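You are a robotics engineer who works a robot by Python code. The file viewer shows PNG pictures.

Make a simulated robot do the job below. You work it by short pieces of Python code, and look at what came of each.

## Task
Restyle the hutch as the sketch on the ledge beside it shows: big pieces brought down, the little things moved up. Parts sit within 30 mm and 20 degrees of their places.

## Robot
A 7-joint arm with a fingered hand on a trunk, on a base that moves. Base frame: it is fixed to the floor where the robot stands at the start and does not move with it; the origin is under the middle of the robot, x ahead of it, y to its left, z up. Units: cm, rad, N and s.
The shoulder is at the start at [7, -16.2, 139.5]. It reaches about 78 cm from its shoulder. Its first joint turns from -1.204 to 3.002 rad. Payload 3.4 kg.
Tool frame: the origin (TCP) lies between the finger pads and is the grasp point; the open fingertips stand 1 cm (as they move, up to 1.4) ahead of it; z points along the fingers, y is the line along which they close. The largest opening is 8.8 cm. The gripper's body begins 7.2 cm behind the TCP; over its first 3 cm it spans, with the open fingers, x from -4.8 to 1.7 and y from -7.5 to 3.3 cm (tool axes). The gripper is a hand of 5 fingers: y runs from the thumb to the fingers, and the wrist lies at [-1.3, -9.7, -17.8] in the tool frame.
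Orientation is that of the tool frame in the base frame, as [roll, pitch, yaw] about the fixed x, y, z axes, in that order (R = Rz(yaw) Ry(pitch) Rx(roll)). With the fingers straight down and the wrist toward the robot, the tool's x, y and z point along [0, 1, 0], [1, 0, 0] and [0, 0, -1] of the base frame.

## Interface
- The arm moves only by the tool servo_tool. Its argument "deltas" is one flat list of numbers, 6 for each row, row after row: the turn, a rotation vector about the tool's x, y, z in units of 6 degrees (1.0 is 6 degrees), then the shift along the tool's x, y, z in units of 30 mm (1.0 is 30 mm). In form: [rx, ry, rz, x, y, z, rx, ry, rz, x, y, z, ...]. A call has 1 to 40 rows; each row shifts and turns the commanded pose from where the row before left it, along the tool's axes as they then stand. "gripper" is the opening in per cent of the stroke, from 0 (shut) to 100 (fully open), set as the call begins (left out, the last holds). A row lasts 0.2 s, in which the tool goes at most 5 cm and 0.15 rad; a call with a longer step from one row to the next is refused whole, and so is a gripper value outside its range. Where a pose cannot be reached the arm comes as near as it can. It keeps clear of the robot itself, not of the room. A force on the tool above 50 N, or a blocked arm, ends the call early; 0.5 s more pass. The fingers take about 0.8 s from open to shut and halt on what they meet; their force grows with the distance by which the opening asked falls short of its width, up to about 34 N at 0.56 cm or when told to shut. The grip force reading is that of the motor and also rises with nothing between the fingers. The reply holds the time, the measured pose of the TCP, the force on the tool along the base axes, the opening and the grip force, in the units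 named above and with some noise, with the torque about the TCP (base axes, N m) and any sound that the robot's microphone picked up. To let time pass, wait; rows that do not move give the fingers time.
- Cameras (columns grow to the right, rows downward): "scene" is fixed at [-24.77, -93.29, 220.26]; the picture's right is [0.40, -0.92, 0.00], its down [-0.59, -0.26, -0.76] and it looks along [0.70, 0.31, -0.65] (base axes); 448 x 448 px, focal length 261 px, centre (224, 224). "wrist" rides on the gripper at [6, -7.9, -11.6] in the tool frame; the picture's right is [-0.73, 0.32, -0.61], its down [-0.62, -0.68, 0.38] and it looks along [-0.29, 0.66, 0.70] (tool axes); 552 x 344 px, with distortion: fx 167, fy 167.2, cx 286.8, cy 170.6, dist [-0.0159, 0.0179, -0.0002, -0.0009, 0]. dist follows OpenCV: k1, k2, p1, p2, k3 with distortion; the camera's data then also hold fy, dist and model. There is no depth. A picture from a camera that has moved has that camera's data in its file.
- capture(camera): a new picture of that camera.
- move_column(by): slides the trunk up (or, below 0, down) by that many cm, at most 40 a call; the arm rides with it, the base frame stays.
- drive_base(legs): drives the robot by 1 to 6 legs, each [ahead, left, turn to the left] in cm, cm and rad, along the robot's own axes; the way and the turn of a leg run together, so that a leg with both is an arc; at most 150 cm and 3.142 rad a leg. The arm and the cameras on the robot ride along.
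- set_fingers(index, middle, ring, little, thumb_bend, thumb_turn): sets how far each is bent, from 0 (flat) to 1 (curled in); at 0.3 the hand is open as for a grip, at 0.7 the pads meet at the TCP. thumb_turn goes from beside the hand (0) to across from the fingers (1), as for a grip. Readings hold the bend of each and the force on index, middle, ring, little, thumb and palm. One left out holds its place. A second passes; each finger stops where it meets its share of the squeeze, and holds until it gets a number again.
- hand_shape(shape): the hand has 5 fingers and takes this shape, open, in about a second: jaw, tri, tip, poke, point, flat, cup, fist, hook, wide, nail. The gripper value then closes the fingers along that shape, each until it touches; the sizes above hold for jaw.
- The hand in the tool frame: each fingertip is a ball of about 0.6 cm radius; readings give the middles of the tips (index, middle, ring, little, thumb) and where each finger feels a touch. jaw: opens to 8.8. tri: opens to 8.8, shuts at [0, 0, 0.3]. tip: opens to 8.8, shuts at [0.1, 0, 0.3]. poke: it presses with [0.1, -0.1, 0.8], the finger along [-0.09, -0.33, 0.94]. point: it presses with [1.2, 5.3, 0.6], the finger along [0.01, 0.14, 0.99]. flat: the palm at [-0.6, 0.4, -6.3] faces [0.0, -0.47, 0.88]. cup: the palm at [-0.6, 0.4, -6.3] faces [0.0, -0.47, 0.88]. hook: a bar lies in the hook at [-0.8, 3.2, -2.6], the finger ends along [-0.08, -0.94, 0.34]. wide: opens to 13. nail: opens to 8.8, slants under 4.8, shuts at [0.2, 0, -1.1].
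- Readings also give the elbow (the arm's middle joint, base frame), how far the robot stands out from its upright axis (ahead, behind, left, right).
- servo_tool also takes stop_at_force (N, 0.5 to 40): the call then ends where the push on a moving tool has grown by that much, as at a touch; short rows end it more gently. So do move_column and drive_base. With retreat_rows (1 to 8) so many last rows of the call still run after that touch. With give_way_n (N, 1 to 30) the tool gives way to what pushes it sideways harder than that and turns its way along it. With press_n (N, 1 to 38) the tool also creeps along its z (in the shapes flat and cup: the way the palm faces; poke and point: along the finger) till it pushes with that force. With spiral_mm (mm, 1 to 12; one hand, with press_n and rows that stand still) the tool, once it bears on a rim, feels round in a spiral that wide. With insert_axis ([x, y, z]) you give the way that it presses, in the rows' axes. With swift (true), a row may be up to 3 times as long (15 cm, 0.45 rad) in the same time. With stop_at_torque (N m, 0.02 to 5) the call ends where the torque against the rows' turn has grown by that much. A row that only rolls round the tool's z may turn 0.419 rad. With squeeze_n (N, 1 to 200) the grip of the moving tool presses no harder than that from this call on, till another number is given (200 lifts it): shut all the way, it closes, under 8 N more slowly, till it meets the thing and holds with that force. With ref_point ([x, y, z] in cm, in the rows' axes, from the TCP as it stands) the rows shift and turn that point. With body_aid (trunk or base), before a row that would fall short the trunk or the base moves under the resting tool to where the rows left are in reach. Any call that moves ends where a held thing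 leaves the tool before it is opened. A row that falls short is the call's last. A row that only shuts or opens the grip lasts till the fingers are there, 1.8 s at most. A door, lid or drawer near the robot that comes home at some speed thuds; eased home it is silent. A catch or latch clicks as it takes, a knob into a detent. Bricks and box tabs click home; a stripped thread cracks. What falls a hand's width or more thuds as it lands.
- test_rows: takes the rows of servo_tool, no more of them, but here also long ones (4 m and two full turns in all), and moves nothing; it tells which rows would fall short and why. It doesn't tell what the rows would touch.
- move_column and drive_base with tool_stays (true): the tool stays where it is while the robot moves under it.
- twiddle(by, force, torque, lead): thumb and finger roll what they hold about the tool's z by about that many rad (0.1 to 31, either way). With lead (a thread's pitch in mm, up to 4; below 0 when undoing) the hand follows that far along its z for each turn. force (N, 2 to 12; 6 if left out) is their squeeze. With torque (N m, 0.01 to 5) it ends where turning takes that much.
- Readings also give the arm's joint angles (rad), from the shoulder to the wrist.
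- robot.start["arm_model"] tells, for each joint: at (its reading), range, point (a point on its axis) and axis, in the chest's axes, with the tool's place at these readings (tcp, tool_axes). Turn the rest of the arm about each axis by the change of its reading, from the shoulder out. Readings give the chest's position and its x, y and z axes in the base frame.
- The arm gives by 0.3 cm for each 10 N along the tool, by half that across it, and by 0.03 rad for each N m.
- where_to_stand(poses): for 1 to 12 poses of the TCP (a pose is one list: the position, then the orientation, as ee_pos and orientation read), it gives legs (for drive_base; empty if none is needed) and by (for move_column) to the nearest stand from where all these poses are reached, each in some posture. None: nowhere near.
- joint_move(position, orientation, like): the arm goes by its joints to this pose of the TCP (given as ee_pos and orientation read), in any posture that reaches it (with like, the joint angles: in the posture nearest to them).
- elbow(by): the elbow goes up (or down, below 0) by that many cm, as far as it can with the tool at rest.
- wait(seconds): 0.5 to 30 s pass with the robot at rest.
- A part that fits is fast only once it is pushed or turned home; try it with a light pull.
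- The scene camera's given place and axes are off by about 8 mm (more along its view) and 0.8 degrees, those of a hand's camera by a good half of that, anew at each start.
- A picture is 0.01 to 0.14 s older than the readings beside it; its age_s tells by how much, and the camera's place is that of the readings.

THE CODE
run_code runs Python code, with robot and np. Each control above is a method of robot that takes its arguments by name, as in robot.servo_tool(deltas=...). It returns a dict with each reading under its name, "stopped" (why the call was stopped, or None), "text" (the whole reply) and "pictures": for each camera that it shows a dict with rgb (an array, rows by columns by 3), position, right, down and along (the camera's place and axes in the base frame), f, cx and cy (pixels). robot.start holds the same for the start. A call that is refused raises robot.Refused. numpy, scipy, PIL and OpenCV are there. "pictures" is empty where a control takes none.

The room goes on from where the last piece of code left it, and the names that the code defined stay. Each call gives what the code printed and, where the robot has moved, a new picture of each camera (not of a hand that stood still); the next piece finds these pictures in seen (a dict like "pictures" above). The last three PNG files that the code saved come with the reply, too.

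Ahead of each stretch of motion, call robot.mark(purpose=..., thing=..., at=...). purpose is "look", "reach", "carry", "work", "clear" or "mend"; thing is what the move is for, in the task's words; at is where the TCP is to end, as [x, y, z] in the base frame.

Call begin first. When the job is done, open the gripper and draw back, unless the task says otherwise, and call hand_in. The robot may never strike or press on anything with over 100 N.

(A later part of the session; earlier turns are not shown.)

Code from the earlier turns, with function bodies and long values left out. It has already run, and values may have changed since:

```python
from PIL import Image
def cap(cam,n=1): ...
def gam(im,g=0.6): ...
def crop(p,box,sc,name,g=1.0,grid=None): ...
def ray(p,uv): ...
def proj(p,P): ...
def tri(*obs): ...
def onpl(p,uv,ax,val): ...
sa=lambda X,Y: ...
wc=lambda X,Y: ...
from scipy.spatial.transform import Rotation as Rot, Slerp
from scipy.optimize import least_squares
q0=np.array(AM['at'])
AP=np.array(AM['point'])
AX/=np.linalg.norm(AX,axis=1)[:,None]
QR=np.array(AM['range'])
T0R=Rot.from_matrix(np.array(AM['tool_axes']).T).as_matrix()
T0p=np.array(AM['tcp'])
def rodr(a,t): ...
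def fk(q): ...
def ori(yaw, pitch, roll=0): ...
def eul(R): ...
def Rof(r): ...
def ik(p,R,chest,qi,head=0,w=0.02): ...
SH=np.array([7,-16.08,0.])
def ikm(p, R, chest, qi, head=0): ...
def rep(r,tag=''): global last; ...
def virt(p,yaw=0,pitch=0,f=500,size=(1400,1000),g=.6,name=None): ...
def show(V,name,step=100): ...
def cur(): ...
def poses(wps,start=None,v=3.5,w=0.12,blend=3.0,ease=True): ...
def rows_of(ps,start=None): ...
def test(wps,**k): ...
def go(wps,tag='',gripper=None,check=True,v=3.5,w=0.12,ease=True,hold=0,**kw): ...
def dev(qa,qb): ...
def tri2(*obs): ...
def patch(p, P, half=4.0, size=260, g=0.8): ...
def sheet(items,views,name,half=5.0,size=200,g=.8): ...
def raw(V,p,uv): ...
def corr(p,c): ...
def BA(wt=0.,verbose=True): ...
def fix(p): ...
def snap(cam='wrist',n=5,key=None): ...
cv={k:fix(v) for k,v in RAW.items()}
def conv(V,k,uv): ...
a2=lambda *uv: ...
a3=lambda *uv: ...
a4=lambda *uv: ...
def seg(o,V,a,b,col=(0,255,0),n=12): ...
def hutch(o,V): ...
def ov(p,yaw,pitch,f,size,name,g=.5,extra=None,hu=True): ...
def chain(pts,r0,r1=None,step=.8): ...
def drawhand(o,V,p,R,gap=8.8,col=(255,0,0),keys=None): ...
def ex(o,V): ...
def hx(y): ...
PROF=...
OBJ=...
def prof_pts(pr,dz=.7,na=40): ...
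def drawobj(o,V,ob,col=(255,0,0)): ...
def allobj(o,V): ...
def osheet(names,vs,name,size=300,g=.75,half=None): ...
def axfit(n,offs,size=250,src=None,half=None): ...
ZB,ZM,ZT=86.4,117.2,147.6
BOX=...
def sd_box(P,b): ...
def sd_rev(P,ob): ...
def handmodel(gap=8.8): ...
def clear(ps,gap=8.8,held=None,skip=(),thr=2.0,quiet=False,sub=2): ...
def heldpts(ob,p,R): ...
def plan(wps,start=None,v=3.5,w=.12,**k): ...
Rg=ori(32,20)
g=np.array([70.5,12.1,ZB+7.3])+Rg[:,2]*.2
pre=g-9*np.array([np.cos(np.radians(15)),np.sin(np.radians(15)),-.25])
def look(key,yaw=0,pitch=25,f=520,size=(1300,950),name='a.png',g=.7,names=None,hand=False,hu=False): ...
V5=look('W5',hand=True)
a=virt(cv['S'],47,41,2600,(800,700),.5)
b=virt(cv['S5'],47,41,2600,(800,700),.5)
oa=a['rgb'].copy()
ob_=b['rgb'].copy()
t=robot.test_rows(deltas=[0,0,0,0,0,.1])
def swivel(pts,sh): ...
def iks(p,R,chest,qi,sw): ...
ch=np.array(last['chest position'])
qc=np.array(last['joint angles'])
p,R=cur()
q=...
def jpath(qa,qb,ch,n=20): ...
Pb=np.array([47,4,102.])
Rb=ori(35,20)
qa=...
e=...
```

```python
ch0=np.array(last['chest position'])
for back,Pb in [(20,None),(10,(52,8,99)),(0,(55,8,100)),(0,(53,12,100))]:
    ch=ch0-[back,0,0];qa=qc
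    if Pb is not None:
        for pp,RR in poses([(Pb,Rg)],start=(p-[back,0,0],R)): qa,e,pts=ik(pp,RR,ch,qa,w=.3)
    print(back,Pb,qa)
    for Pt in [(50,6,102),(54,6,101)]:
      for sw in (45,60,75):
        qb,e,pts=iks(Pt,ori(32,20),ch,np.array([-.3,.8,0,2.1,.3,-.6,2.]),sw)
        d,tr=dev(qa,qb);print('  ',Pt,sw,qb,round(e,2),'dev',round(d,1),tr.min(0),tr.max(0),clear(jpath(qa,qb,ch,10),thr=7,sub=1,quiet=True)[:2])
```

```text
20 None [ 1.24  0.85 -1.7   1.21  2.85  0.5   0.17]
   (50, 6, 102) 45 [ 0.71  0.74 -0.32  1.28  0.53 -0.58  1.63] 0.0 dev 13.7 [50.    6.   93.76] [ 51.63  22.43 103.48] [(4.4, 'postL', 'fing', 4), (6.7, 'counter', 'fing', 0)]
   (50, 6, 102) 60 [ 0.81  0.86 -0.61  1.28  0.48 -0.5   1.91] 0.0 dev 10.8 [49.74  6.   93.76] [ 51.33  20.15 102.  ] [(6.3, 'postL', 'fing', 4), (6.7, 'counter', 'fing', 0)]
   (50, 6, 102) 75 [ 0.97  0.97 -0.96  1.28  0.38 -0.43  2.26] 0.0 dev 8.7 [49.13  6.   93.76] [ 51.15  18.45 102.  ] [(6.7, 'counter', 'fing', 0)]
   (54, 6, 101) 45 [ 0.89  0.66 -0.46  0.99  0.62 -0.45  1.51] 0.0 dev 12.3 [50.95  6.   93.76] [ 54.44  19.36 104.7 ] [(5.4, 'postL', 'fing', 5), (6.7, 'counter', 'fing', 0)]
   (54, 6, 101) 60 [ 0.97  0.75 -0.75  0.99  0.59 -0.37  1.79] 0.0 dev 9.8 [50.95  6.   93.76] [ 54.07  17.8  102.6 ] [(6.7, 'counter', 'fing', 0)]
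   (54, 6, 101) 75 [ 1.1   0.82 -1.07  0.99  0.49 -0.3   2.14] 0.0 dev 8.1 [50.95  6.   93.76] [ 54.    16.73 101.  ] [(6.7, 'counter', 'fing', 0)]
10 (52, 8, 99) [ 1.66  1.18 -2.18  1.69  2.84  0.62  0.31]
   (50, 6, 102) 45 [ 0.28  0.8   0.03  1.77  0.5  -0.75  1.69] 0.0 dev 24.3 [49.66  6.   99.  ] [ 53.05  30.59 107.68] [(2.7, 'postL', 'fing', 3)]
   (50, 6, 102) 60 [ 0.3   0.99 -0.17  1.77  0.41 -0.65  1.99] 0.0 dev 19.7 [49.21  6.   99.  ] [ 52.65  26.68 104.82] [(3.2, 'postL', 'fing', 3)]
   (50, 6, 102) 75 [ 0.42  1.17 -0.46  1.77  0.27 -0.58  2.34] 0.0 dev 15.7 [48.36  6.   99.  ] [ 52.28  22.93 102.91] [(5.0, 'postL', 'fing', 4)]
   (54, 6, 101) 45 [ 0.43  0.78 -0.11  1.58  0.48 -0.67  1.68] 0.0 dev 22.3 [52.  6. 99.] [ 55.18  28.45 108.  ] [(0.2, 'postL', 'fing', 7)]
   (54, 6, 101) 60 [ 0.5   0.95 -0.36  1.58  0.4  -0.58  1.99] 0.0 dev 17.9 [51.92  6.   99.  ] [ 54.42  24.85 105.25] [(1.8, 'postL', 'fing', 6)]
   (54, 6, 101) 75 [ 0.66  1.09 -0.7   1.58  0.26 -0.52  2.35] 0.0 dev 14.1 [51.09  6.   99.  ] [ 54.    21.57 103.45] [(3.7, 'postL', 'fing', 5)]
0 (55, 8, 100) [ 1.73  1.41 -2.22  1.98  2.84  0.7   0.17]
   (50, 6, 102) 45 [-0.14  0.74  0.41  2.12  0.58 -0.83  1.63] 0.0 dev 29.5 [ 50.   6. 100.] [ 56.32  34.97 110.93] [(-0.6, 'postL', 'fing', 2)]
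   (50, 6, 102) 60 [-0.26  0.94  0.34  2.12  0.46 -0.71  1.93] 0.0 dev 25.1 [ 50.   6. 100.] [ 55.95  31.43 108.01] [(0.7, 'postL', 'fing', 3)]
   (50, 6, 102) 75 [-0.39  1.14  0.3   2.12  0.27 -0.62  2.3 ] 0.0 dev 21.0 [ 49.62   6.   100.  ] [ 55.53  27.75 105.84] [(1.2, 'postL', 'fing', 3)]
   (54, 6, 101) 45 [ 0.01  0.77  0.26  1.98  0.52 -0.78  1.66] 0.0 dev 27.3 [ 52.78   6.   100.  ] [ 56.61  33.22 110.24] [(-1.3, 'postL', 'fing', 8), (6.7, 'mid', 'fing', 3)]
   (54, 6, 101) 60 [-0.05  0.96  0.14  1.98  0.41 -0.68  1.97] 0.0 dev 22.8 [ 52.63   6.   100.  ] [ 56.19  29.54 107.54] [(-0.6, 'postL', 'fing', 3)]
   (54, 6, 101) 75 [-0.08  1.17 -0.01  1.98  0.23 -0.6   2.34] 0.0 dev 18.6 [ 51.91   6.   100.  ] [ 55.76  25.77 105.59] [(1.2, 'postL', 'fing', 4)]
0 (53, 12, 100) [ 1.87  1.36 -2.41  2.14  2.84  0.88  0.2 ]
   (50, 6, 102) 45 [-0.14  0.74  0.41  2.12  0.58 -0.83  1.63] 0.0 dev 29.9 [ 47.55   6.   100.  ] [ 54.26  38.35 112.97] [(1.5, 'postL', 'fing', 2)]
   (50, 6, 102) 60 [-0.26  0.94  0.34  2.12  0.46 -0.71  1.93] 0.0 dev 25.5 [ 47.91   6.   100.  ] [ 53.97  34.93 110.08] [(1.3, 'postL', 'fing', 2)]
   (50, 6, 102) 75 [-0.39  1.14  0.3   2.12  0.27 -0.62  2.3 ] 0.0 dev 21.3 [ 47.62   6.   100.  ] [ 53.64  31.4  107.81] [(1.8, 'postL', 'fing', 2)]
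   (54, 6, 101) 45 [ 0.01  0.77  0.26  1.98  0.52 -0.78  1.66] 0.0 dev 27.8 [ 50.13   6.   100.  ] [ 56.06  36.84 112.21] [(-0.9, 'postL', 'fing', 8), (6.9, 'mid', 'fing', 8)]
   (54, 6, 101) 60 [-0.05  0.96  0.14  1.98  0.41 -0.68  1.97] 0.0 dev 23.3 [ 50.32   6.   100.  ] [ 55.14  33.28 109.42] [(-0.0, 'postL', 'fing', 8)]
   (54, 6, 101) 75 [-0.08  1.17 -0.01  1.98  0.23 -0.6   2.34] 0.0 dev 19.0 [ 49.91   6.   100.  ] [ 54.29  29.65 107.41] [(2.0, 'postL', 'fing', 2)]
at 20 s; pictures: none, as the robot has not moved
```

```python
robot.mark(purpose='mend',thing='left candlestick',at=[48.8,11.8,93.7])
r=rep(robot.drive_base(legs=[[-22,0,0]]))
ch=np.array(last['chest position']);qa=np.array(last['joint angles'])
Pt=(46,9,101);Rt=ori(18,20)
qb,e,pts=iks(Pt,Rt,ch,np.array([.5,.8,-.3,1.5,.3,-.6,2.]),62)
d,tr=dev(qa,qb);print(qb,round(e,2),'dev',round(d,1),tr.min(0),tr.max(0));c=clear(jpath(qa,qb,ch,10),thr=7,sub=1)
assert d<18 and (not c or c[0][0]>4)
robot.mark(purpose='mend',thing='left candlestick',at=list(Pt))
r=rep(robot.joint_move(position=list(Pt),orientation=eul(Rt),like=qb.tolist()))
cv['W6']=snap(key='W6');V6=look('W6',-5,20,650,(1500,900))
```

```text
t 22.0 pos [48.69, 11.94, 93.7] F [-0.2, -0.4, 0.0] M [0.01, -0.01, -0.01] gap 6.97 ff [0.0, 0.1, 0.1, 0.1, 0.1, 0.0] q [1.237, 0.85, -1.696, 1.211, 2.852, 0.499, 0.171] elb [6.26, 4.92, 109.93] base [-21.57, 42.48, -0.003] chz 117.46  
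[ 0.76  0.84 -0.69  1.53 -0.01 -0.89  2.45] 0.0 dev 15.5 [43.84  9.   93.77] [ 48.96  26.89 101.  ]
clear(11 rows): [(6.7, 'counter', 'fing', 0)]
 t 25.5 pos [46.05, 8.97, 100.95] F [0.7, -0.4, 0.7] M [0.0, 0.02, 0.01] gap 6.97 ff [0.0, 0.0, 0.1, 0.1, 0.0, 0.0] q [0.74, 0.81, -0.653, 1.532, -0.01, -0.888, 2.421] elb [1.7, 5.12, 102.35] base [-21.58, 42.48, -0.003] chz 117.58
at 26 s; pictures: scene, wrist, a.png
```

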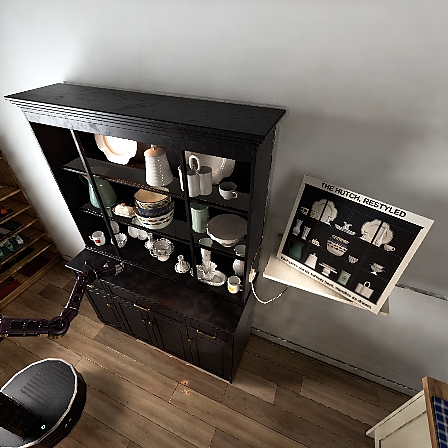

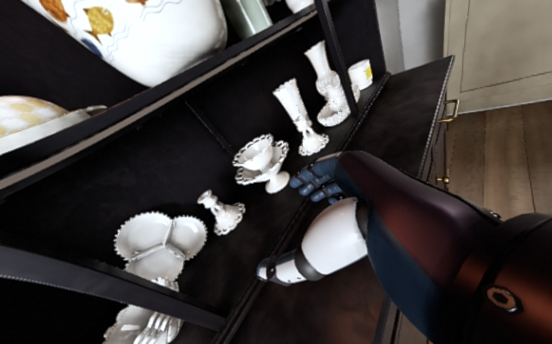

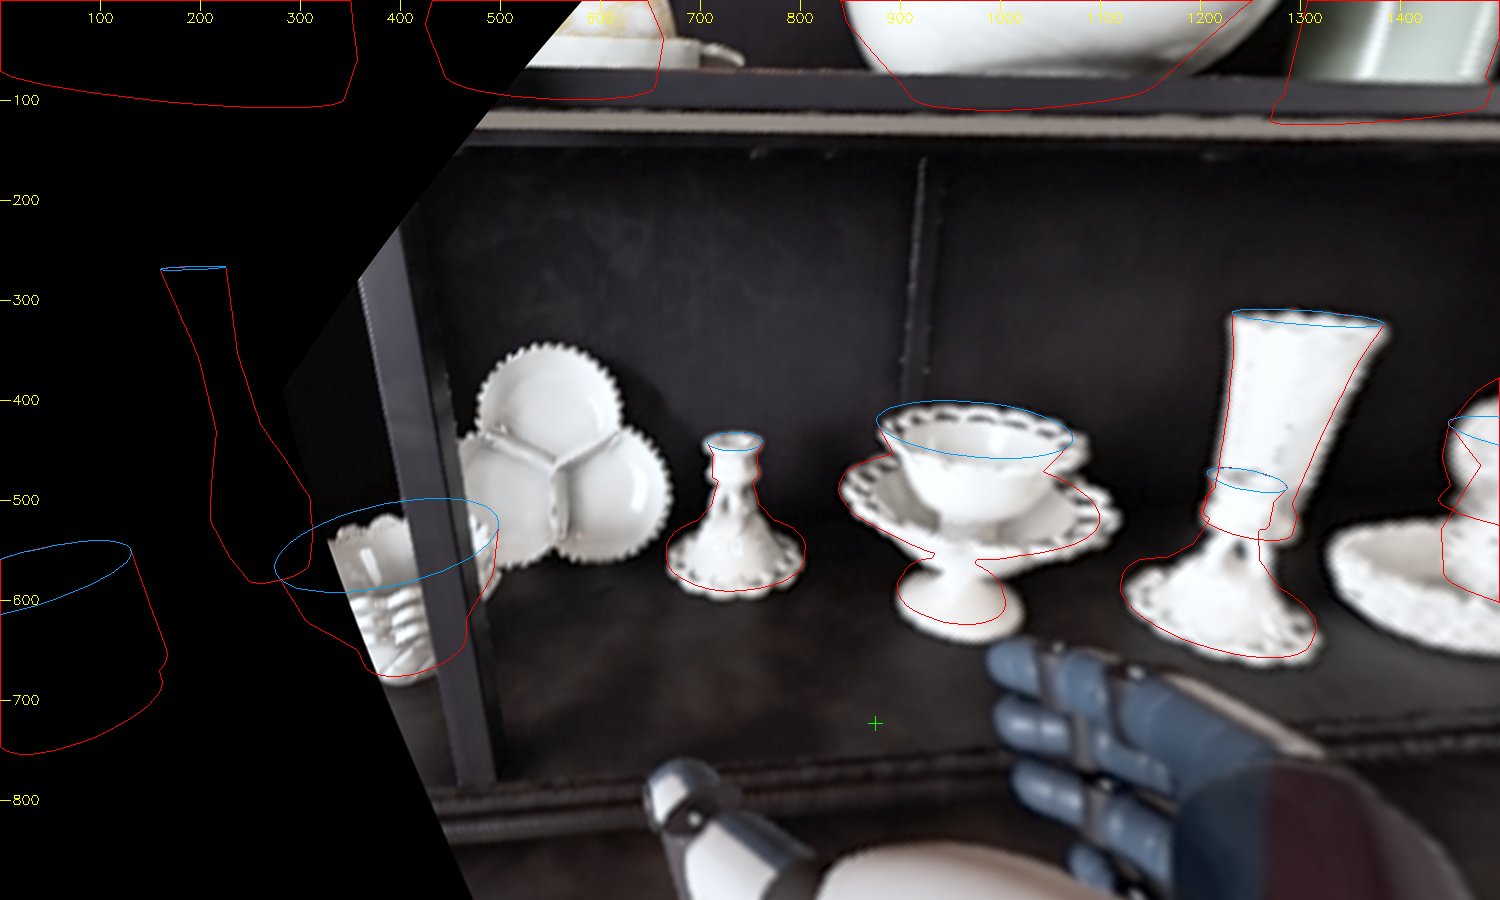

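```python
ZB=86.2
for k,ob in OBJ.items():
    if ob[3]<100: OBJ[k]=ob[:3]+(ZB,)
BOX['floor']=(58.5,92,-68,54,70,ZB+.2);BOX['relish']=(82,89,15,33,ZB,ZB+16)
OBJ['compote']=('compote',72.3,-4.9,ZB);PROF['compote']=[(0,4.0),(1,3.4),(2.4,1.4),(3.5,1.5),(5.5,5.2),(7.5,8.1),(7.8,3),(9.5,4.2),(12.2,5.9)]
p,R=cur()
clear([(p+[s,0,0],R) for s in range(0,27,2)],gap=7,thr=3)
Rg=ori(14,20);g=np.array([79.9,9.85,ZB+7.7]);pre=g-np.array([6,-.4,-1.2])
plan([(pre,Rg,1.5),(g,Rg,1)],start=(p+[26,0,0],R),gap=7,thr=3)
robot.mark(purpose='mend',thing='left candlestick',at=pre.tolist())
r=rep(robot.drive_base(legs=[[25.5,0,0]]))
r=go([(pre,Rg,1.5)],w=.08)
cv['W7']=snap(key='W7');V7=look('W7',-10,30,520,(1300,900),hand=True)
```

```text
clear(14 rows): [(2.1, 'o:compote', 'fing', 13)]
clear(13 rows): [(0.7, 'o:compote', 'fing', 3.5), (1.3, 'o:c1', 'thumb', 12), (2.7, 'postL', 'wrist', 9.5), (2.7, 'relish', 'thumb', 12)]
 t 27.7 pos [71.5, 9.21, 101.03] F [-0.2, 0.3, 0.4] M [0.03, 0.0, 0.03] gap 6.97 ff [0.0, 0.1, 0.1, 0.0, 0.1, 0.0] q [0.74, 0.81, -0.653, 1.532, -0.009, -0.888, 2.417] elb [27.54, 5.29, 102.39] base [3.4, 42.82, 0.004] chz 117.63  
 t 29.4 pos [74.04, 10.18, 95.16] F [0.6, -0.7, -0.6] M [-0.03, 0.0, -0.02] gap 6.97 ff [0.0, 0.0, 0.0, 0.0, 0.1, 0.1] q [0.721, 0.623, -0.635, 1.295, -0.246, -0.822, 2.517] elb [29.17, 9.77, 99.38] base [3.41, 42.82, 0.004] chz 117.63
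at 29 s; pictures: scene, wrist, a.png
```

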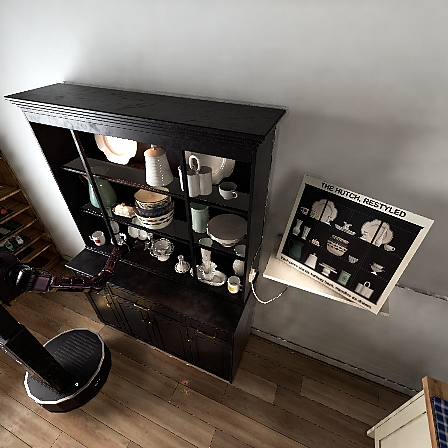

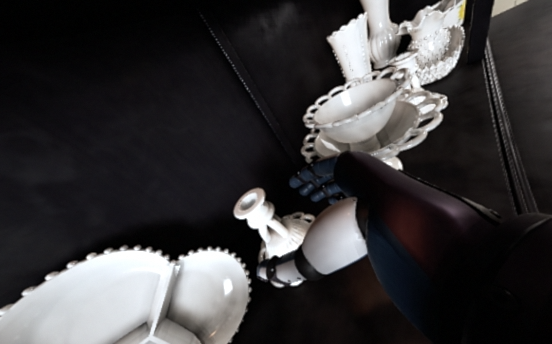

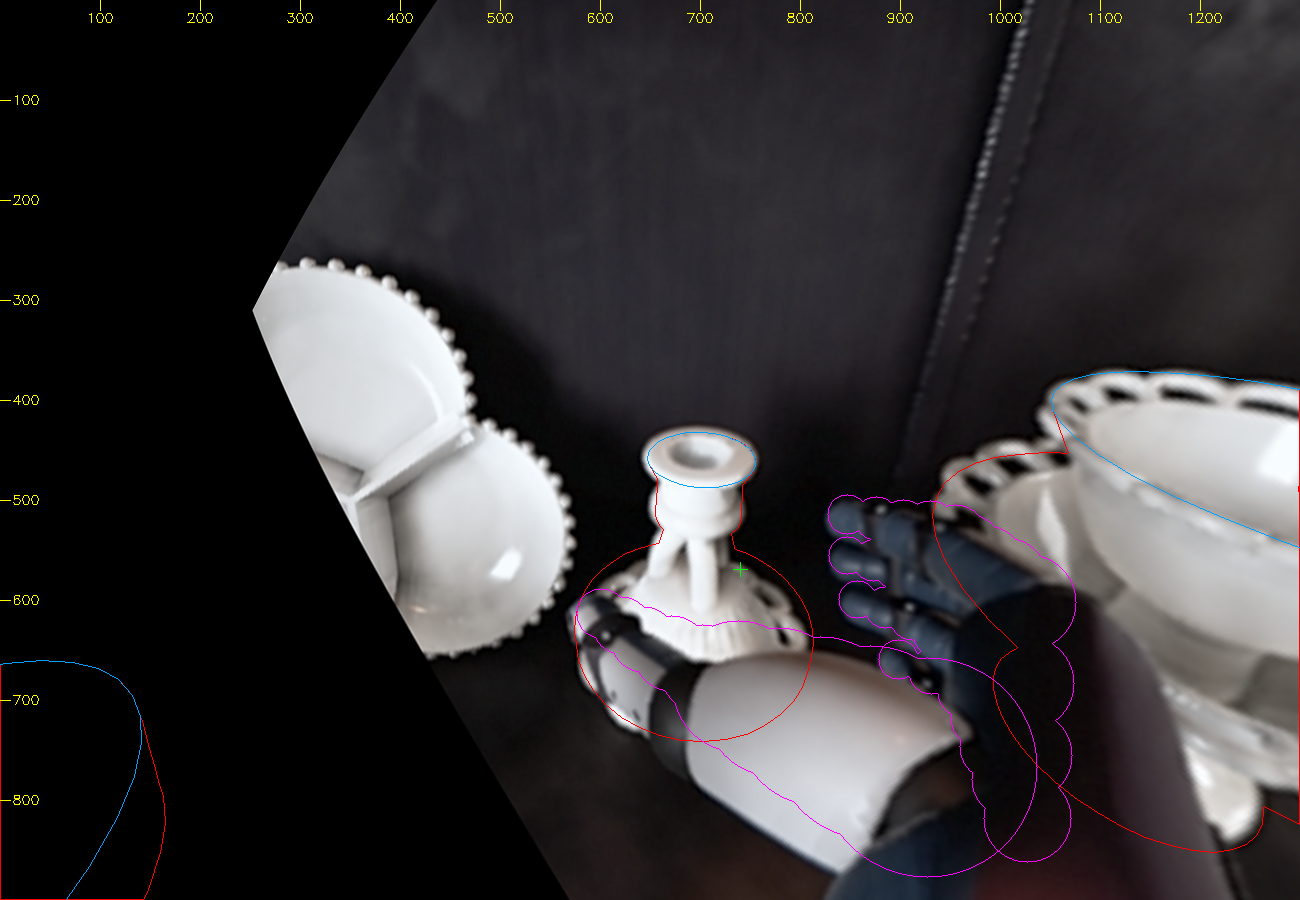

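```python
robot.mark(purpose='reach',thing='left candlestick',at=g.tolist())
r=go([(g,Rg,.8)],stop_at_force=2.5)
print(r['text'][:300])
cv['W8']=snap(key='W8');V8=look('W8',-10,35,520,(1300,900),hand=True)
```

```text
t 32.6 pos [79.82, 10.04, 93.79] F [-0.3, -0.4, 0.0] M [0.02, -0.02, -0.01] gap 6.97 ff [0.0, 0.0, 0.0, 0.0, 0.0, 0.0] q [0.925, 0.44, -0.67, 0.794, -0.356, -0.572, 2.571] elb [34.57, 15.05, 101.95] base [3.41, 42.82, 0.004] chz 117.66  
clock: 32.6
ee_pos: [79.82, 10.04, 93.79]
orientation: [-3.139, -1.221, 0.243]
force: [-0.3, -0.4, 0.0]
moment: [0.02, -0.02, -0.01]
finger_gap: 6.97
gripper_force: 0.1
shape: jaw
bend: [0.38, 0.38, 0.38, 0.38, 0.39, 0.98]
finger forces: [0.0, 0.0, 0.0, 0.0, 0.0, 0.0]
fingertips: [[0.56, 4.14, 0.29]
at 33 s; pictures: scene, wrist, a.png
```

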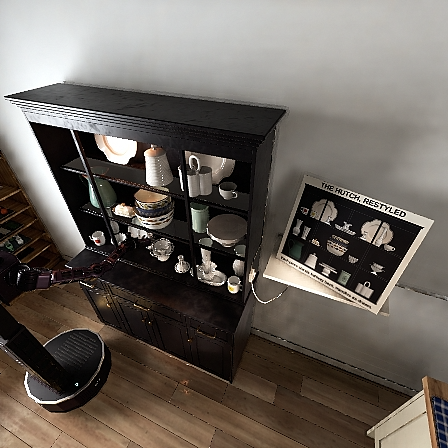

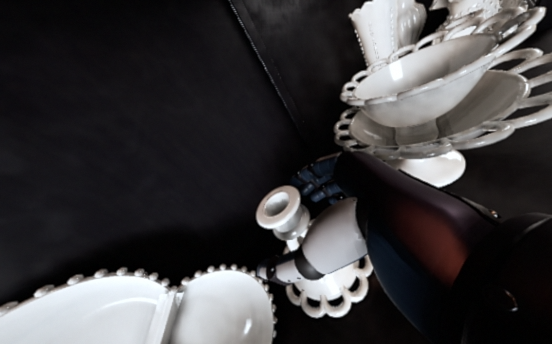

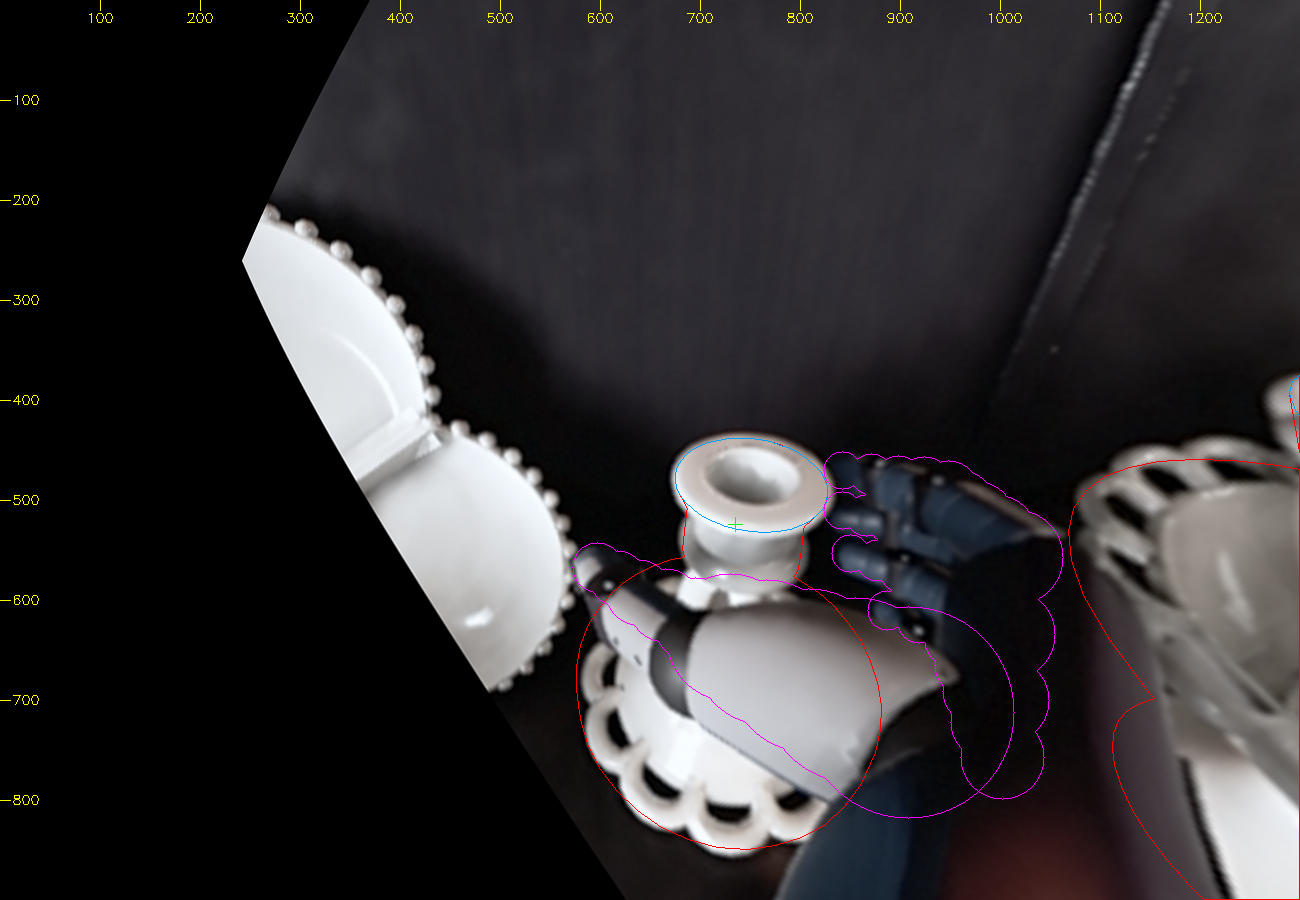

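```python
def grip(sq,val=0,n=1,tag='grip'):
    r=rep(robot.servo_tool(deltas=[0.]*6*n,gripper=val,squeeze_n=sq),tag);print('  gf',r['gripper_force'],'tips',r['fingertips'],[ (k,v) for k,v in r.items() if 'touch' in k or 'sound' in k or 'hear' in k]);return r
robot.mark(purpose='reach',thing='left candlestick',at=g.tolist())
r=grip(10)
print(r['text'])
pg,Rg_=cur()
robot.mark(purpose='carry',thing='left candlestick',at=(pg+[0,0,1.5]).tolist())
r=go([(pg+[-.3,.3,1.5],Rg,.7)],hold=3)
print(r['text'][:200])
cv['W9']=snap(key='W9')
def heldob(kind,rel,Rrel=None):
    p,R=cur();c=p+R@rel;return (kind,c[0],c[1],c[2])
rel=Rg_.T@(np.array(OBJ['c1'][1:4])-pg);OBJ['c1']=heldob('candle',rel)
V9=look('W9',-10,35,520,(1300,900),hand=True)
```

```text
grip t 34.8 pos [79.83, 10.08, 93.8] F [0.1, -0.1, 0.2] M [-0.04, -0.02, 0.0] gap 2.49 ff [3.7, 2.5, 1.4, 0.0, 6.8, 0.0] q [0.925, 0.44, -0.67, 0.794, -0.358, -0.572, 2.571] elb [34.57, 15.05, 101.95] base [3.41, 42.82, 0.004] chz 117.66  
  gf 10.4 tips [[0.54, 1.75, 0.34], [-0.89, 1.94, 0.33], [-2.3, 1.45, -0.03], [-3.6, 1.53, -0.97], [0.05, -2.11, 0.17]] [('touch', [[0.23, 1.39, 0.3], [-0.62, 1.58, 0.22], [-2.27, 1.23, 0.61], None, [0.02, -1.74, 0.09]])]
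clock: 34.8
ee_pos: [79.83, 10.08, 93.8]
orientation: [-3.139, -1.219, 0.243]
force: [0.1, -0.1, 0.2]
mean force: [0.17, -0.12, 0.11]
moment: [-0.04, -0.02, 0.0]
finger_gap: 2.49
gripper_force: 10.4
shape: jaw
bend: [0.6, 0.58, 0.63, 0.64, 0.57, 1.0]
finger forces: [3.7, 2.5, 1.4, 0.0, 6.8, 0.0]
fingertips: [[0.54, 1.75, 0.34], [-0.89, 1.94, 0.33], [-2.3, 1.45, -0.03], [-3.6, 1.53, -0.97], [0.05, -2.11, 0.17]]
touch: [[0.23, 1.39, 0.3], [-0.62, 1.58, 0.22], [-2.27, 1.23, 0.61], -, [0.02, -1.74, 0.09]]
joint angles: [0.925, 0.44, -0.67, 0.794, -0.358, -0.572, 2.571]
elbow: [34.57, 15.05, 101.95]
joints allow a turn about the tool's z of: [1.047, -0.349]
trunk travel left (down, up): [-66.3, 27.7]
robot x, y, heading: [3.41, 42.82, 0.004]
stands out: [78.3, 26.1, 26.1, 38.0]
chest position: [3.64, 42.39, 117.66]
chest axes: [[1.0, -0.0012, -0.0012], [0.0012, 1.0, 0.0017], [0.0012, -0.0017, 1.0]]
 t 36.5 pos [79.28, 10.22, 95.31] F [0.7, 0.6, -1.4] M [-0.01, 0.0, -0.02] gap 2.38 ff [4.9, 4.8, 1.3, 0.0, 9.1, 0.0] q [0.909, 0.473, -0.667, 0.901, -0.295, -0.641, 2.513] elb [34.29, 13.66, 102.11] base [3.41, 42.82, 0.004] chz 117.66  
clock: 36.5
ee_pos: [79.28, 10.22, 95.31]
orientation: [-3.139, -1.221, 0.243]
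force: [0.7, 0.6, -1.4]
mean force: [-0.11, -0.26, -2.33]
moment: [-0.01, 0.0, -0.02]
finger_gap: 2.38
gripper_force: 9.5
at 37 s; pictures: scene, wrist, a.png
```

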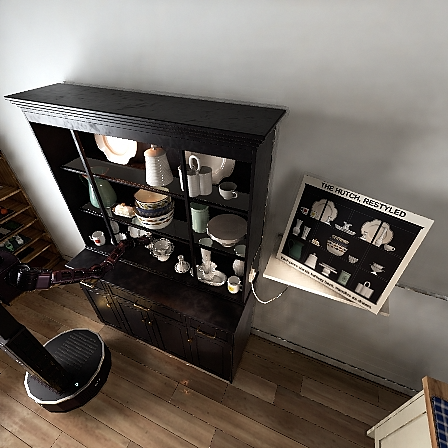

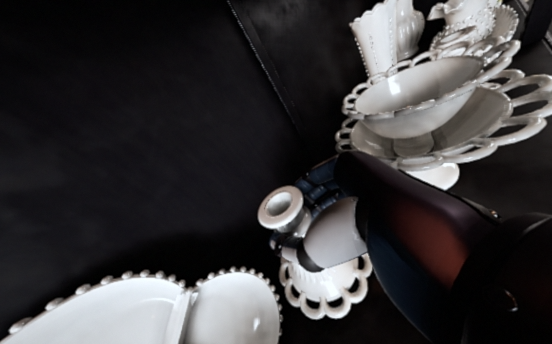

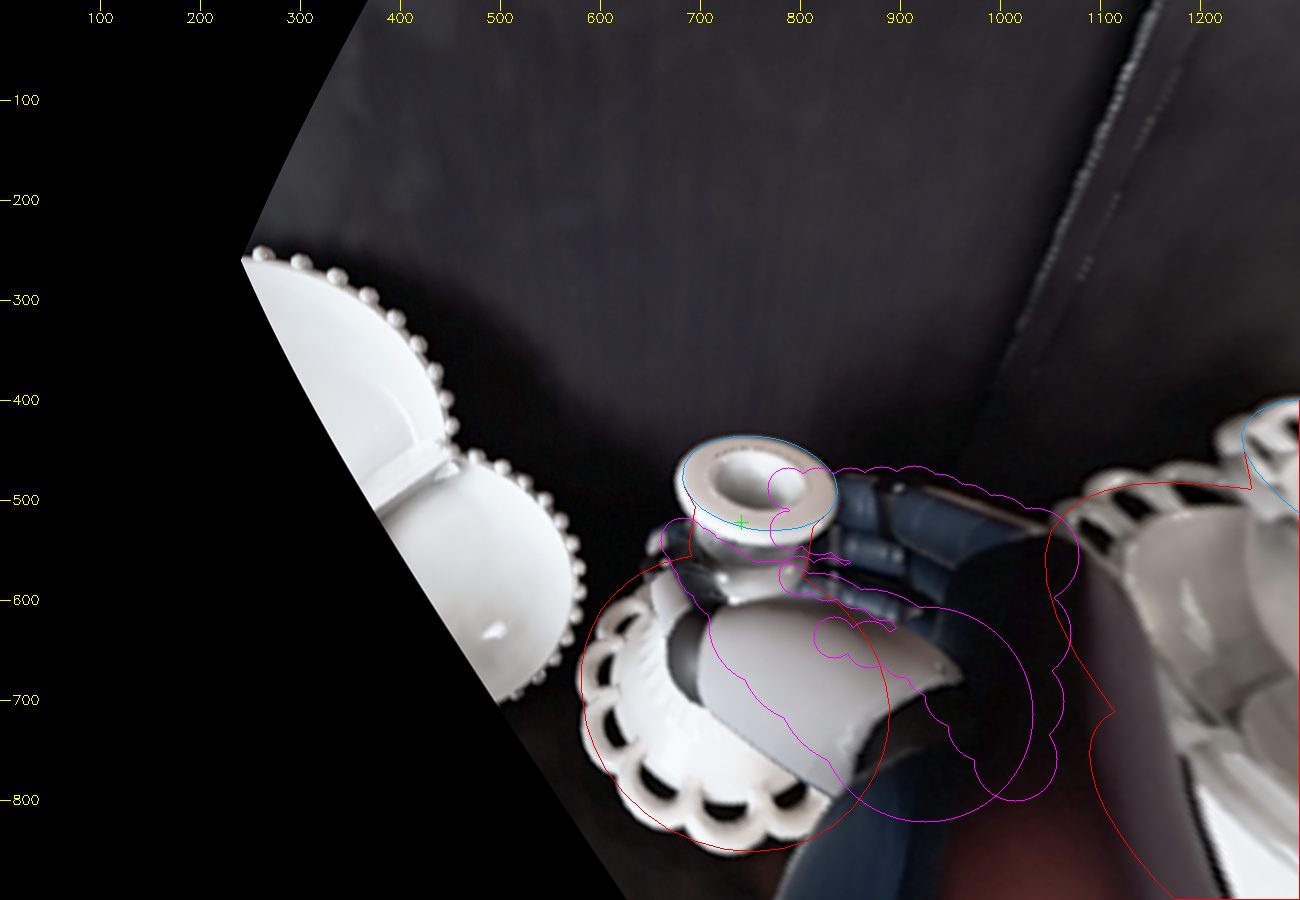

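```python
def jac(q):
    R=np.eye(3);t=np.zeros(3);pts=[];axs=[]
    for i in range(7):
        pts.append(R@AP[i]+t);axs.append(R@AX[i])
        Ri=rodr(AX[i],q[i]-q0[i]);t=t+R@(AP[i]-Ri@AP[i]);R=R@Ri
    p=R@T0p+t;axs=np.array(axs);pts=np.array(pts)
    return p,R@T0R,np.vstack([np.cross(axs,p-pts).T,30*axs.T]),pts
def sim(ps,q=None,ch=None,verbose=False,quiet=False):
    q=np.array(last['joint angles'] if q is None else q,float);ch=np.array(last['chest position'] if ch is None else ch,float);Q=[q.copy()];errs=[];EL=[]
    for p,R in ps:
        for it in range(30):
            a,B,J,pts=jac(q);e=np.r_[p-ch-a,30*Rot.from_matrix(R@B.T).as_rotvec()]
            if np.linalg.norm(e)<.02: break
            e=e*min(1,1.5/np.linalg.norm(e));W=np.ones(7)
            for k in range(3):
                Jw=J*W;dq=Jw.T@np.linalg.solve(Jw@Jw.T+.05*np.eye(6),e);bad=((q+dq<QR[:,0]+.01)|(q+dq>QR[:,1]-.01))&(W>0)
                if not bad.any(): break
                W[bad]=0
            q=q+dq
        a,B,J,pts=jac(q);errs.append(np.linalg.norm(p-ch-a));Q.append(q.copy());EL.append((pts[3]+ch,pts[5]+ch))
        if verbose: print(p,q,round(errs[-1],2),round(swivel(pts,SH)))
    Q=np.array(Q);m=np.minimum(Q-QR[:,0],QR[:,1]-Q).min(0)
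    P=np.concatenate([np.linspace(e,w,8) for e,w in EL]);fa=min((round(float(sd_box(P,b).min()-4.8),1),n) for n,b in BOX.items())
    fo=min((round(float(sd_rev(P,b).min()-4.8),1),n) for n,b in OBJ.items())
    if not quiet: print('sim: margin',m,'step',np.abs(np.diff(Q,axis=0)).max().round(2),'J2max',Q[:,1].max().round(2),'J6',Q[:,5].max().round(2),'J4min',Q[:,3].min().round(2),'err',round(max(errs),2),'sw',round(swivel(pts,SH)),'forearm',fa,fo,'\n   end',Q[-1])
    return Q[-1]
pg,R=cur();HP=heldpts(OBJ['c1'],pg,R);del OBJ['c1']
R2=ori(32,20)
A=[((74,11.5,96.5),Rg,2),((55,9,101),R2)]
ps=plan(A,gap=2.5,held=HP);q=sim(ps)
ch=np.array(last['chest position'])+[0,0,26.5];st=(ps[-1][0]+[0,0,26.5],R2)
tz=ZT+7.6
B=[((55,10,150),R2),((58,12,tz+3),R2),((73.7,14.4,tz+1.5),R2,2.5)]
ps=plan(B,start=st,gap=2.5,held=HP);q=sim(ps,q,ch,verbose=True)
```

```text
clear(11 rows): [(0.7, 'relish', 'HELD', 0), (1.4, 'floor', 'HELD', 0)]
sim: margin [1.1  0.87 1.9  0.38 2.57 0.51 0.05] step 0.16 J2max 1.44 J6 -0.64 J4min 0.9 err 0.02 sw 96 forearm (1.5, 'postL') (9.0, 'bowl') 
   end [-0.05  1.44 -0.3   2.13 -0.15 -0.71  2.95]
clear(18 rows): [(1.5, 'top', 'HELD', 17)]
[ 55.     9.04 128.48] [-0.05  1.46 -0.29  2.15 -0.12 -0.72  2.95] 0.0 97
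[ 55.     9.16 131.03] [-0.03  1.54 -0.27  2.18 -0.04 -0.73  2.96] 0.0 99
[ 55.     9.3  134.36] [-0.    1.64 -0.24  2.22  0.06 -0.74  2.98] 0.0 102
[ 55.     9.45 137.7 ] [ 0.03  1.74 -0.21  2.24  0.17 -0.73  2.99] 0.0 104
[ 55.     9.6  141.04] [ 0.07  1.84 -0.18  2.24  0.28 -0.71  2.99] 0.0 106
[ 55.     9.75 144.37] [ 0.09  1.94 -0.15  2.23  0.4  -0.67  2.99] 0.0 109
[ 55.03   9.92 147.7 ] [ 0.11  2.05 -0.12  2.2   0.51 -0.61  2.99] 0.0 112
[ 55.5   10.31 150.92] [ 0.1   2.16 -0.07  2.15  0.62 -0.55  2.99] 0.0 117
[ 56.47  10.98 154.01] [ 0.07  2.27 -0.02  2.08  0.74 -0.48  2.98] 0.0 122
[ 57.73  11.68 156.7 ] [ 0.03  2.38  0.01  1.99  0.85 -0.41  2.97] 0.0 128
[ 59.53  12.21 157.92] [-0.04  2.44  0.05  1.91  0.9  -0.37  2.97] 0.0 132
[ 61.83  12.59 157.83] [-0.14  2.46  0.1   1.84  0.9  -0.35  2.98] 0.0 134
[ 64.18  12.94 157.61] [-0.23  2.49  0.15  1.75  0.91 -0.34  2.99] 0.0 136
[ 66.52  13.3  157.39] [-0.32  2.52  0.19  1.66  0.92 -0.32  2.99] 0.0 138
[ 68.87  13.66 157.16] [-0.41  2.54  0.24  1.57  0.98 -0.3   2.94] 0.0 140
[ 71.22  14.02 156.94] [-0.51  2.54  0.32  1.46  1.08 -0.32  2.81] 0.0 138
[ 73.01  14.29 156.77] [-0.59  2.54  0.4   1.37  1.16 -0.33  2.7 ] 0.01 136
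[ 73.7  14.4 156.7] [-0.62  2.55  0.44  1.33  1.19 -0.34  2.65] 0.0 135
sim: margin [0.53 0.02 2.13 0.27 1.67 0.67 0.01] step 0.13 J2max 2.55 J6 -0.3 J4min 1.33 err 0.01 sw 135 forearm (5.4, 'postL') (22.5, 'jar') 
   end [-0.62  2.55  0.44  1.33  1.19 -0.34  2.65]
at 37 s; pictures: none, as the robot has not moved
```

```python
ch0=np.array(last['chest position']);qc=np.array(last['joint angles']);print('swivel now',swivel(fk(qc)[2],SH))
for R2 in (ori(32,20),ori(14,20)):
 for sw in (None,25,5):
    qs=qc
    if sw is not None:
        qs,e,pts=iks(pg,R,ch0,qc,sw);print('SW',sw,qs,pts[3])
    A=[((74,11.5,96.5),Rg,2),((55,9,101),R2)]
    ps=poses(A);q=sim(ps,qs)
    st=(ps[-1][0]+[0,0,26.5],R2)
    B=[((55,10,150),R2),((58,12,tz+3),R2),((73.7,14.4,tz+1.5),R2,2.5)]
    ps=poses(B,start=st);q=sim(ps,q,ch0+[0,0,26.5])
# check the model against the last real moves
q=sim(poses([(pre,Rg,1.5)],start=(np.array([71.5,9.21,101.03]),ori(18.4,20))),[0.74,0.81,-0.653,1.532,-0.009,-0.888,2.417],ch0);print('real [0.721, 0.623, -0.635, 1.295, -0.246, -0.822, 2.517]')
q=sim(poses([(g,Rg,1)],start=(pre,Rg)),[0.721, 0.623, -0.635, 1.295, -0.246, -0.822, 2.517],ch0);print('real [0.925, 0.44, -0.67, 0.794, -0.356, -0.572, 2.571]')
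```

```text
swivel now 48.4847415188744
sim: margin [1.1  0.87 1.9  0.38 2.57 0.51 0.05] step 0.16 J2max 1.44 J6 -0.64 J4min 0.9 err 0.02 sw 96 forearm (1.5, 'postL') (9.0, 'bowl') 
   end [-0.05  1.44 -0.3   2.13 -0.15 -0.71  2.95]
sim: margin [0.53 0.02 2.13 0.27 1.67 0.67 0.01] step 0.13 J2max 2.55 J6 -0.3 J4min 1.33 err 0.01 sw 135 forearm (5.4, 'postL') (22.5, 'jar') 
   end [-0.62  2.55  0.44  1.33  1.19 -0.34  2.65]
SW 25 [ 0.82  0.33 -0.25  0.91 -0.39 -0.58  2.19] [34.08 16.88 99.61]
sim: margin [1.   0.73 2.31 0.38 2.48 0.54 0.81] step 0.16 J2max 0.96 J6 -0.58 J4min 0.91 err 0.02 sw 62 forearm (1.5, 'postL') (9.0, 'bowl') 
   end [-0.15  0.96  0.15  2.13  0.28 -0.75  2.1 ]
sim: margin [1.   1.13 1.85 0.27 1.98 0.01 0.79] step 0.29 J2max 1.39 J6 -0.75 J4min 1.33 err 0.01 sw 48 forearm (5.4, 'postL') (21.9, 'bowls') 
   end [ 1.49  0.72 -0.72  1.33  0.65 -1.16  1.81]
SW 5 [ 0.81  0.19  0.07  0.91 -0.44 -0.51  1.9 ] [34.51 20.2  98.77]
sim: margin [1.1  0.59 2.26 0.38 2.41 0.5  1.11] step 0.16 J2max 0.65 J6 -0.51 J4min 0.91 err 0.02 sw 40 forearm (1.5, 'postL') (9.0, 'bowl') 
   end [-0.05  0.65  0.31  2.13  0.45 -0.88  1.64]
sim: margin [1.1  1.06 1.84 0.27 1.99 0.01 0.99] step 0.27 J2max 1.16 J6 -0.88 J4min 1.33 err 0.02 sw 49 forearm (5.4, 'postL') (21.9, 'bowls') 
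   end [ 1.5   0.73 -0.73  1.33  0.65 -1.15  1.81]
sim: margin [1.3  0.87 1.9  0.28 2.57 0.19 0.26] step 0.16 J2max 1.17 J6 -0.64 J4min 0.9 err 0.01 sw 77 forearm (1.5, 'postL') (9.0, 'bowl') 
   end [ 0.15  1.17 -0.39  2.23 -0.12 -1.22  2.74]
sim: margin [0.52 1.13 0.58 0.17 2.03 0.01 0.26] step 0.68 J2max 1.42 J6 -1.08 J4min 1.37 err 0.01 sw 104 forearm (0.5, 'postL') (23.9, 'pitcher') 
   end [ 2.18  0.73 -1.97  1.37  0.81 -1.08  2.63]
SW 25 [ 0.82  0.33 -0.25  0.91 -0.39 -0.58  2.19] [34.08 16.88 99.61]
sim: margin [1.17 0.73 2.31 0.28 2.48 0.25 0.81] step 0.16 J2max 0.68 J6 -0.58 J4min 0.91 err 0.01 sw 43 forearm (1.5, 'postL') (9.0, 'bowl') 
   end [ 0.02  0.68  0.06  2.23 -0.08 -1.16  2.13]
sim: margin [0.53 1.09 0.59 0.17 2.03 0.01 0.27] step 0.68 J2max 1.42 J6 -1.08 J4min 1.37 err 0.01 sw 103 forearm (0.5, 'postL') (23.9, 'pitcher') 
   end [ 2.17  0.73 -1.96  1.37  0.81 -1.08  2.63]
SW 5 [ 0.81  0.19  0.07  0.91 -0.44 -0.51  1.9 ] [34.51 20.2  98.77]
sim: margin [1.23 0.59 2.31 0.28 2.42 0.27 1.11] step 0.16 J2max 0.36 J6 -0.51 J4min 0.91 err 0.01 sw 20 forearm (1.5, 'postL') (9.0, 'bowl') 
   end [ 0.08  0.36  0.26  2.23 -0.03 -1.14  1.72]
sim: margin [0.53 0.76 0.59 0.17 2.03 0.01 0.28] step 0.67 J2max 1.42 J6 -1.08 J4min 1.37 err 0.01 sw 104 forearm (0.5, 'postL') (23.9, 'pitcher') 
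   end [ 2.17  0.73 -1.96  1.37  0.81 -1.08  2.63]
sim: margin [1.87 1.04 1.91 0.98 2.62 0.53 0.46] step 0.05 J2max 0.81 J6 -0.83 J4min 1.3 err 0.0 sw 54 forearm (3.2, 'postL') (11.8, 'bowl') 
   end [ 0.72  0.64 -0.66  1.3  -0.24 -0.83  2.54]
real [0.721, 0.623, -0.635, 1.295, -0.246, -0.822, 2.517]
sim: margin [1.87 0.84 1.91 0.76 2.51 0.59 0.44] step 0.09 J2max 0.62 J6 -0.57 J4min 0.79 err 0.01 sw 48 forearm (2.1, 'postL') (8.1, 'bowl') 
   end [ 0.92  0.44 -0.66  0.79 -0.36 -0.57  2.57]
real [0.925, 0.44, -0.67, 0.794, -0.356, -0.572, 2.571]
at 37 s; pictures: none, as the robot has not moved
```

```python
def simq(ps,q,ch):
    q=np.array(q,float);Q=[q.copy()];err=0
    for p,R in ps:
        for it in range(25):
            a,B,J,pts=jac(q);e=np.r_[p-ch-a,30*Rot.from_matrix(R@B.T).as_rotvec()]
            if np.linalg.norm(e)<.05: break
            e=e*min(1,2/np.linalg.norm(e));q=q+J.T@np.linalg.solve(J@J.T+.05*np.eye(6),e)
        else: err=max(err,np.linalg.norm(e))
        Q.append(q.copy())
    return np.array(Q),err
def score(Q,err=0):
    m=np.minimum(Q-QR[:,0],QR[:,1]-Q).min(0)
    d=dict(lim=m.min(),j=int(m.argmin())+1,j2=1.57-Q[:,1].max(),j6=-Q[:,5].max(),j4=Q[:,3].min()-.3)
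    return min(d['lim'],d['j2'],d['j6']-.1,d['j4'])-err,{k:round(float(v),2) for k,v in d.items()}
for sw in (None,35,20):
  qs=qc if sw is None else iks(pg,R,ch0,qc,sw)[0]
  for yaw in (30,42,54):
    for y in (9,2):
      R2=ori(yaw,20)
      A=[((74,11.5,96.5),Rg,2),((64,10.5,99),ori((yaw+14)/2,20)),((55,y,101),R2)]
      ps=poses(A);Q1,e1=simq(ps,qs,ch0)
      B=[((55,y,150),R2),((58,(y+12)/2,tz+3),R2),((73.7,14.4,tz+1.5),ori(min(yaw,42),20),2.5)]
      ps=poses(B,start=(ps[-1][0]+[0,0,27],R2));Q2,e2=simq(ps,Q1[-1],ch0+[0,0,27])
      print(sw,yaw,y,score(np.vstack([Q1,Q2]),e1+e2),Q2[-1])
```

```text
None 30 9 (np.float64(-1.072516816945612), {'lim': -0.08, 'j': 2.0, 'j2': -1.07, 'j6': 0.28, 'j4': 0.6}) [-0.59  2.64  0.28  1.36  1.07 -0.28  2.91]
None 30 2 (np.float64(-1.2968172714955857), {'lim': -1.13, 'j': 7.0, 'j2': -1.3, 'j6': 0.1, 'j4': 0.6}) [-0.56  2.87 -0.05  1.36  0.16 -0.1   4.13]
None 42 9 (np.float64(-1.0372311771241354), {'lim': -0.92, 'j': 7.0, 'j2': -1.04, 'j6': -0.06, 'j4': 0.6}) [-0.61  2.61  0.23  1.25 -0.01  0.06  3.92]
None 42 2 (np.float64(-0.7143990252558912), {'lim': -0.61, 'j': 1.0, 'j2': -0.71, 'j6': 0.14, 'j4': 0.6}) [-1.47  2.28  2.06  1.25  1.05 -0.88  1.71]
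None 54 9 (np.float64(-0.687775349609616), {'lim': -0.54, 'j': 1.0, 'j2': -0.69, 'j6': 0.05, 'j4': 0.6}) [-1.37  2.26  1.87  1.25  1.11 -0.81  1.76]
None 54 2 (np.float64(-1.988199631655875), {'lim': -1.99, 'j': 7.0, 'j2': -0.67, 'j6': -0.81, 'j4': 0.6}) [-1.15  2.24  1.48  1.25 -1.9   0.66  4.99]
35 30 9 (np.float64(-0.9023599879133319), {'lim': 0.09, 'j': 2.0, 'j2': -0.9, 'j6': 0.48, 'j4': 0.61}) [-0.68  2.47  0.6   1.36  1.09 -0.48  2.64]
35 30 2 (np.float64(-0.7710675768766324), {'lim': 0.22, 'j': 2.0, 'j2': -0.77, 'j6': 0.51, 'j4': 0.61}) [-0.86  2.34  0.98  1.36  1.02 -0.67  2.44]
35 42 9 (np.float64(-0.7501044273111777), {'lim': 0.25, 'j': 2.0, 'j2': -0.75, 'j6': 0.42, 'j4': 0.61}) [-0.85  2.32  0.92  1.25  1.47 -0.42  1.95]
35 42 2 (np.float64(-0.6725594214132962), {'lim': -0.06, 'j': 1.0, 'j2': -0.67, 'j6': 0.15, 'j4': 0.61}) [-1.16  2.24  1.5   1.25  1.24 -0.67  1.85]
35 54 9 (np.float64(-0.6725776675885038), {'lim': -0.18, 'j': 1.0, 'j2': -0.67, 'j6': 0.06, 'j4': 0.61}) [-1.16  2.24  1.5   1.25  1.24 -0.67  1.85]
35 54 2 (np.float64(-1.1490190601811079), {'lim': -0.15, 'j': 2.0, 'j2': -1.15, 'j6': -0.5, 'j4': 0.61}) [-0.6   2.72  0.04  1.25  1.23  0.15  2.84]
20 30 9 (np.float64(-0.08309209784994165), {'lim': -0.08, 'j': 6.0, 'j2': 0.32, 'j6': 0.56, 'j4': 0.61}) [ 1.41  0.65 -0.56  1.36  0.52 -1.23  1.76]
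20 30 2 (np.float64(-0.8520051813372069), {'lim': 0.14, 'j': 2.0, 'j2': -0.85, 'j6': 0.54, 'j4': 0.61}) [-0.73  2.42  0.72  1.36  1.07 -0.54  2.56]
20 42 9 (np.float64(-0.8180811009134088), {'lim': 0.18, 'j': 2.0, 'j2': -0.82, 'j6': 0.3, 'j4': 0.61}) [-0.75  2.39  0.69  1.25  1.6  -0.3   1.96]
20 42 2 (np.float64(-0.7227812618672258), {'lim': 0.24, 'j': 1.0, 'j2': -0.72, 'j6': 0.21, 'j4': 0.61}) [-0.91  2.29  1.04  1.25  1.41 -0.48  1.93]
20 54 9 (np.float64(-0.7339192794055533), {'lim': 0.26, 'j': 2.0, 'j2': -0.73, 'j6': 0.08, 'j4': 0.61}) [-0.88  2.3   0.99  1.25  1.43 -0.45  1.94]
20 54 2 (np.float64(-1.1072560038637922), {'lim': -0.11, 'j': 2.0, 'j2': -1.11, 'j6': -0.43, 'j4': 0.61}) [-0.6   2.68  0.11  1.25  1.    0.1   3.01]
at 37 s; pictures: none, as the robot has not moved
```

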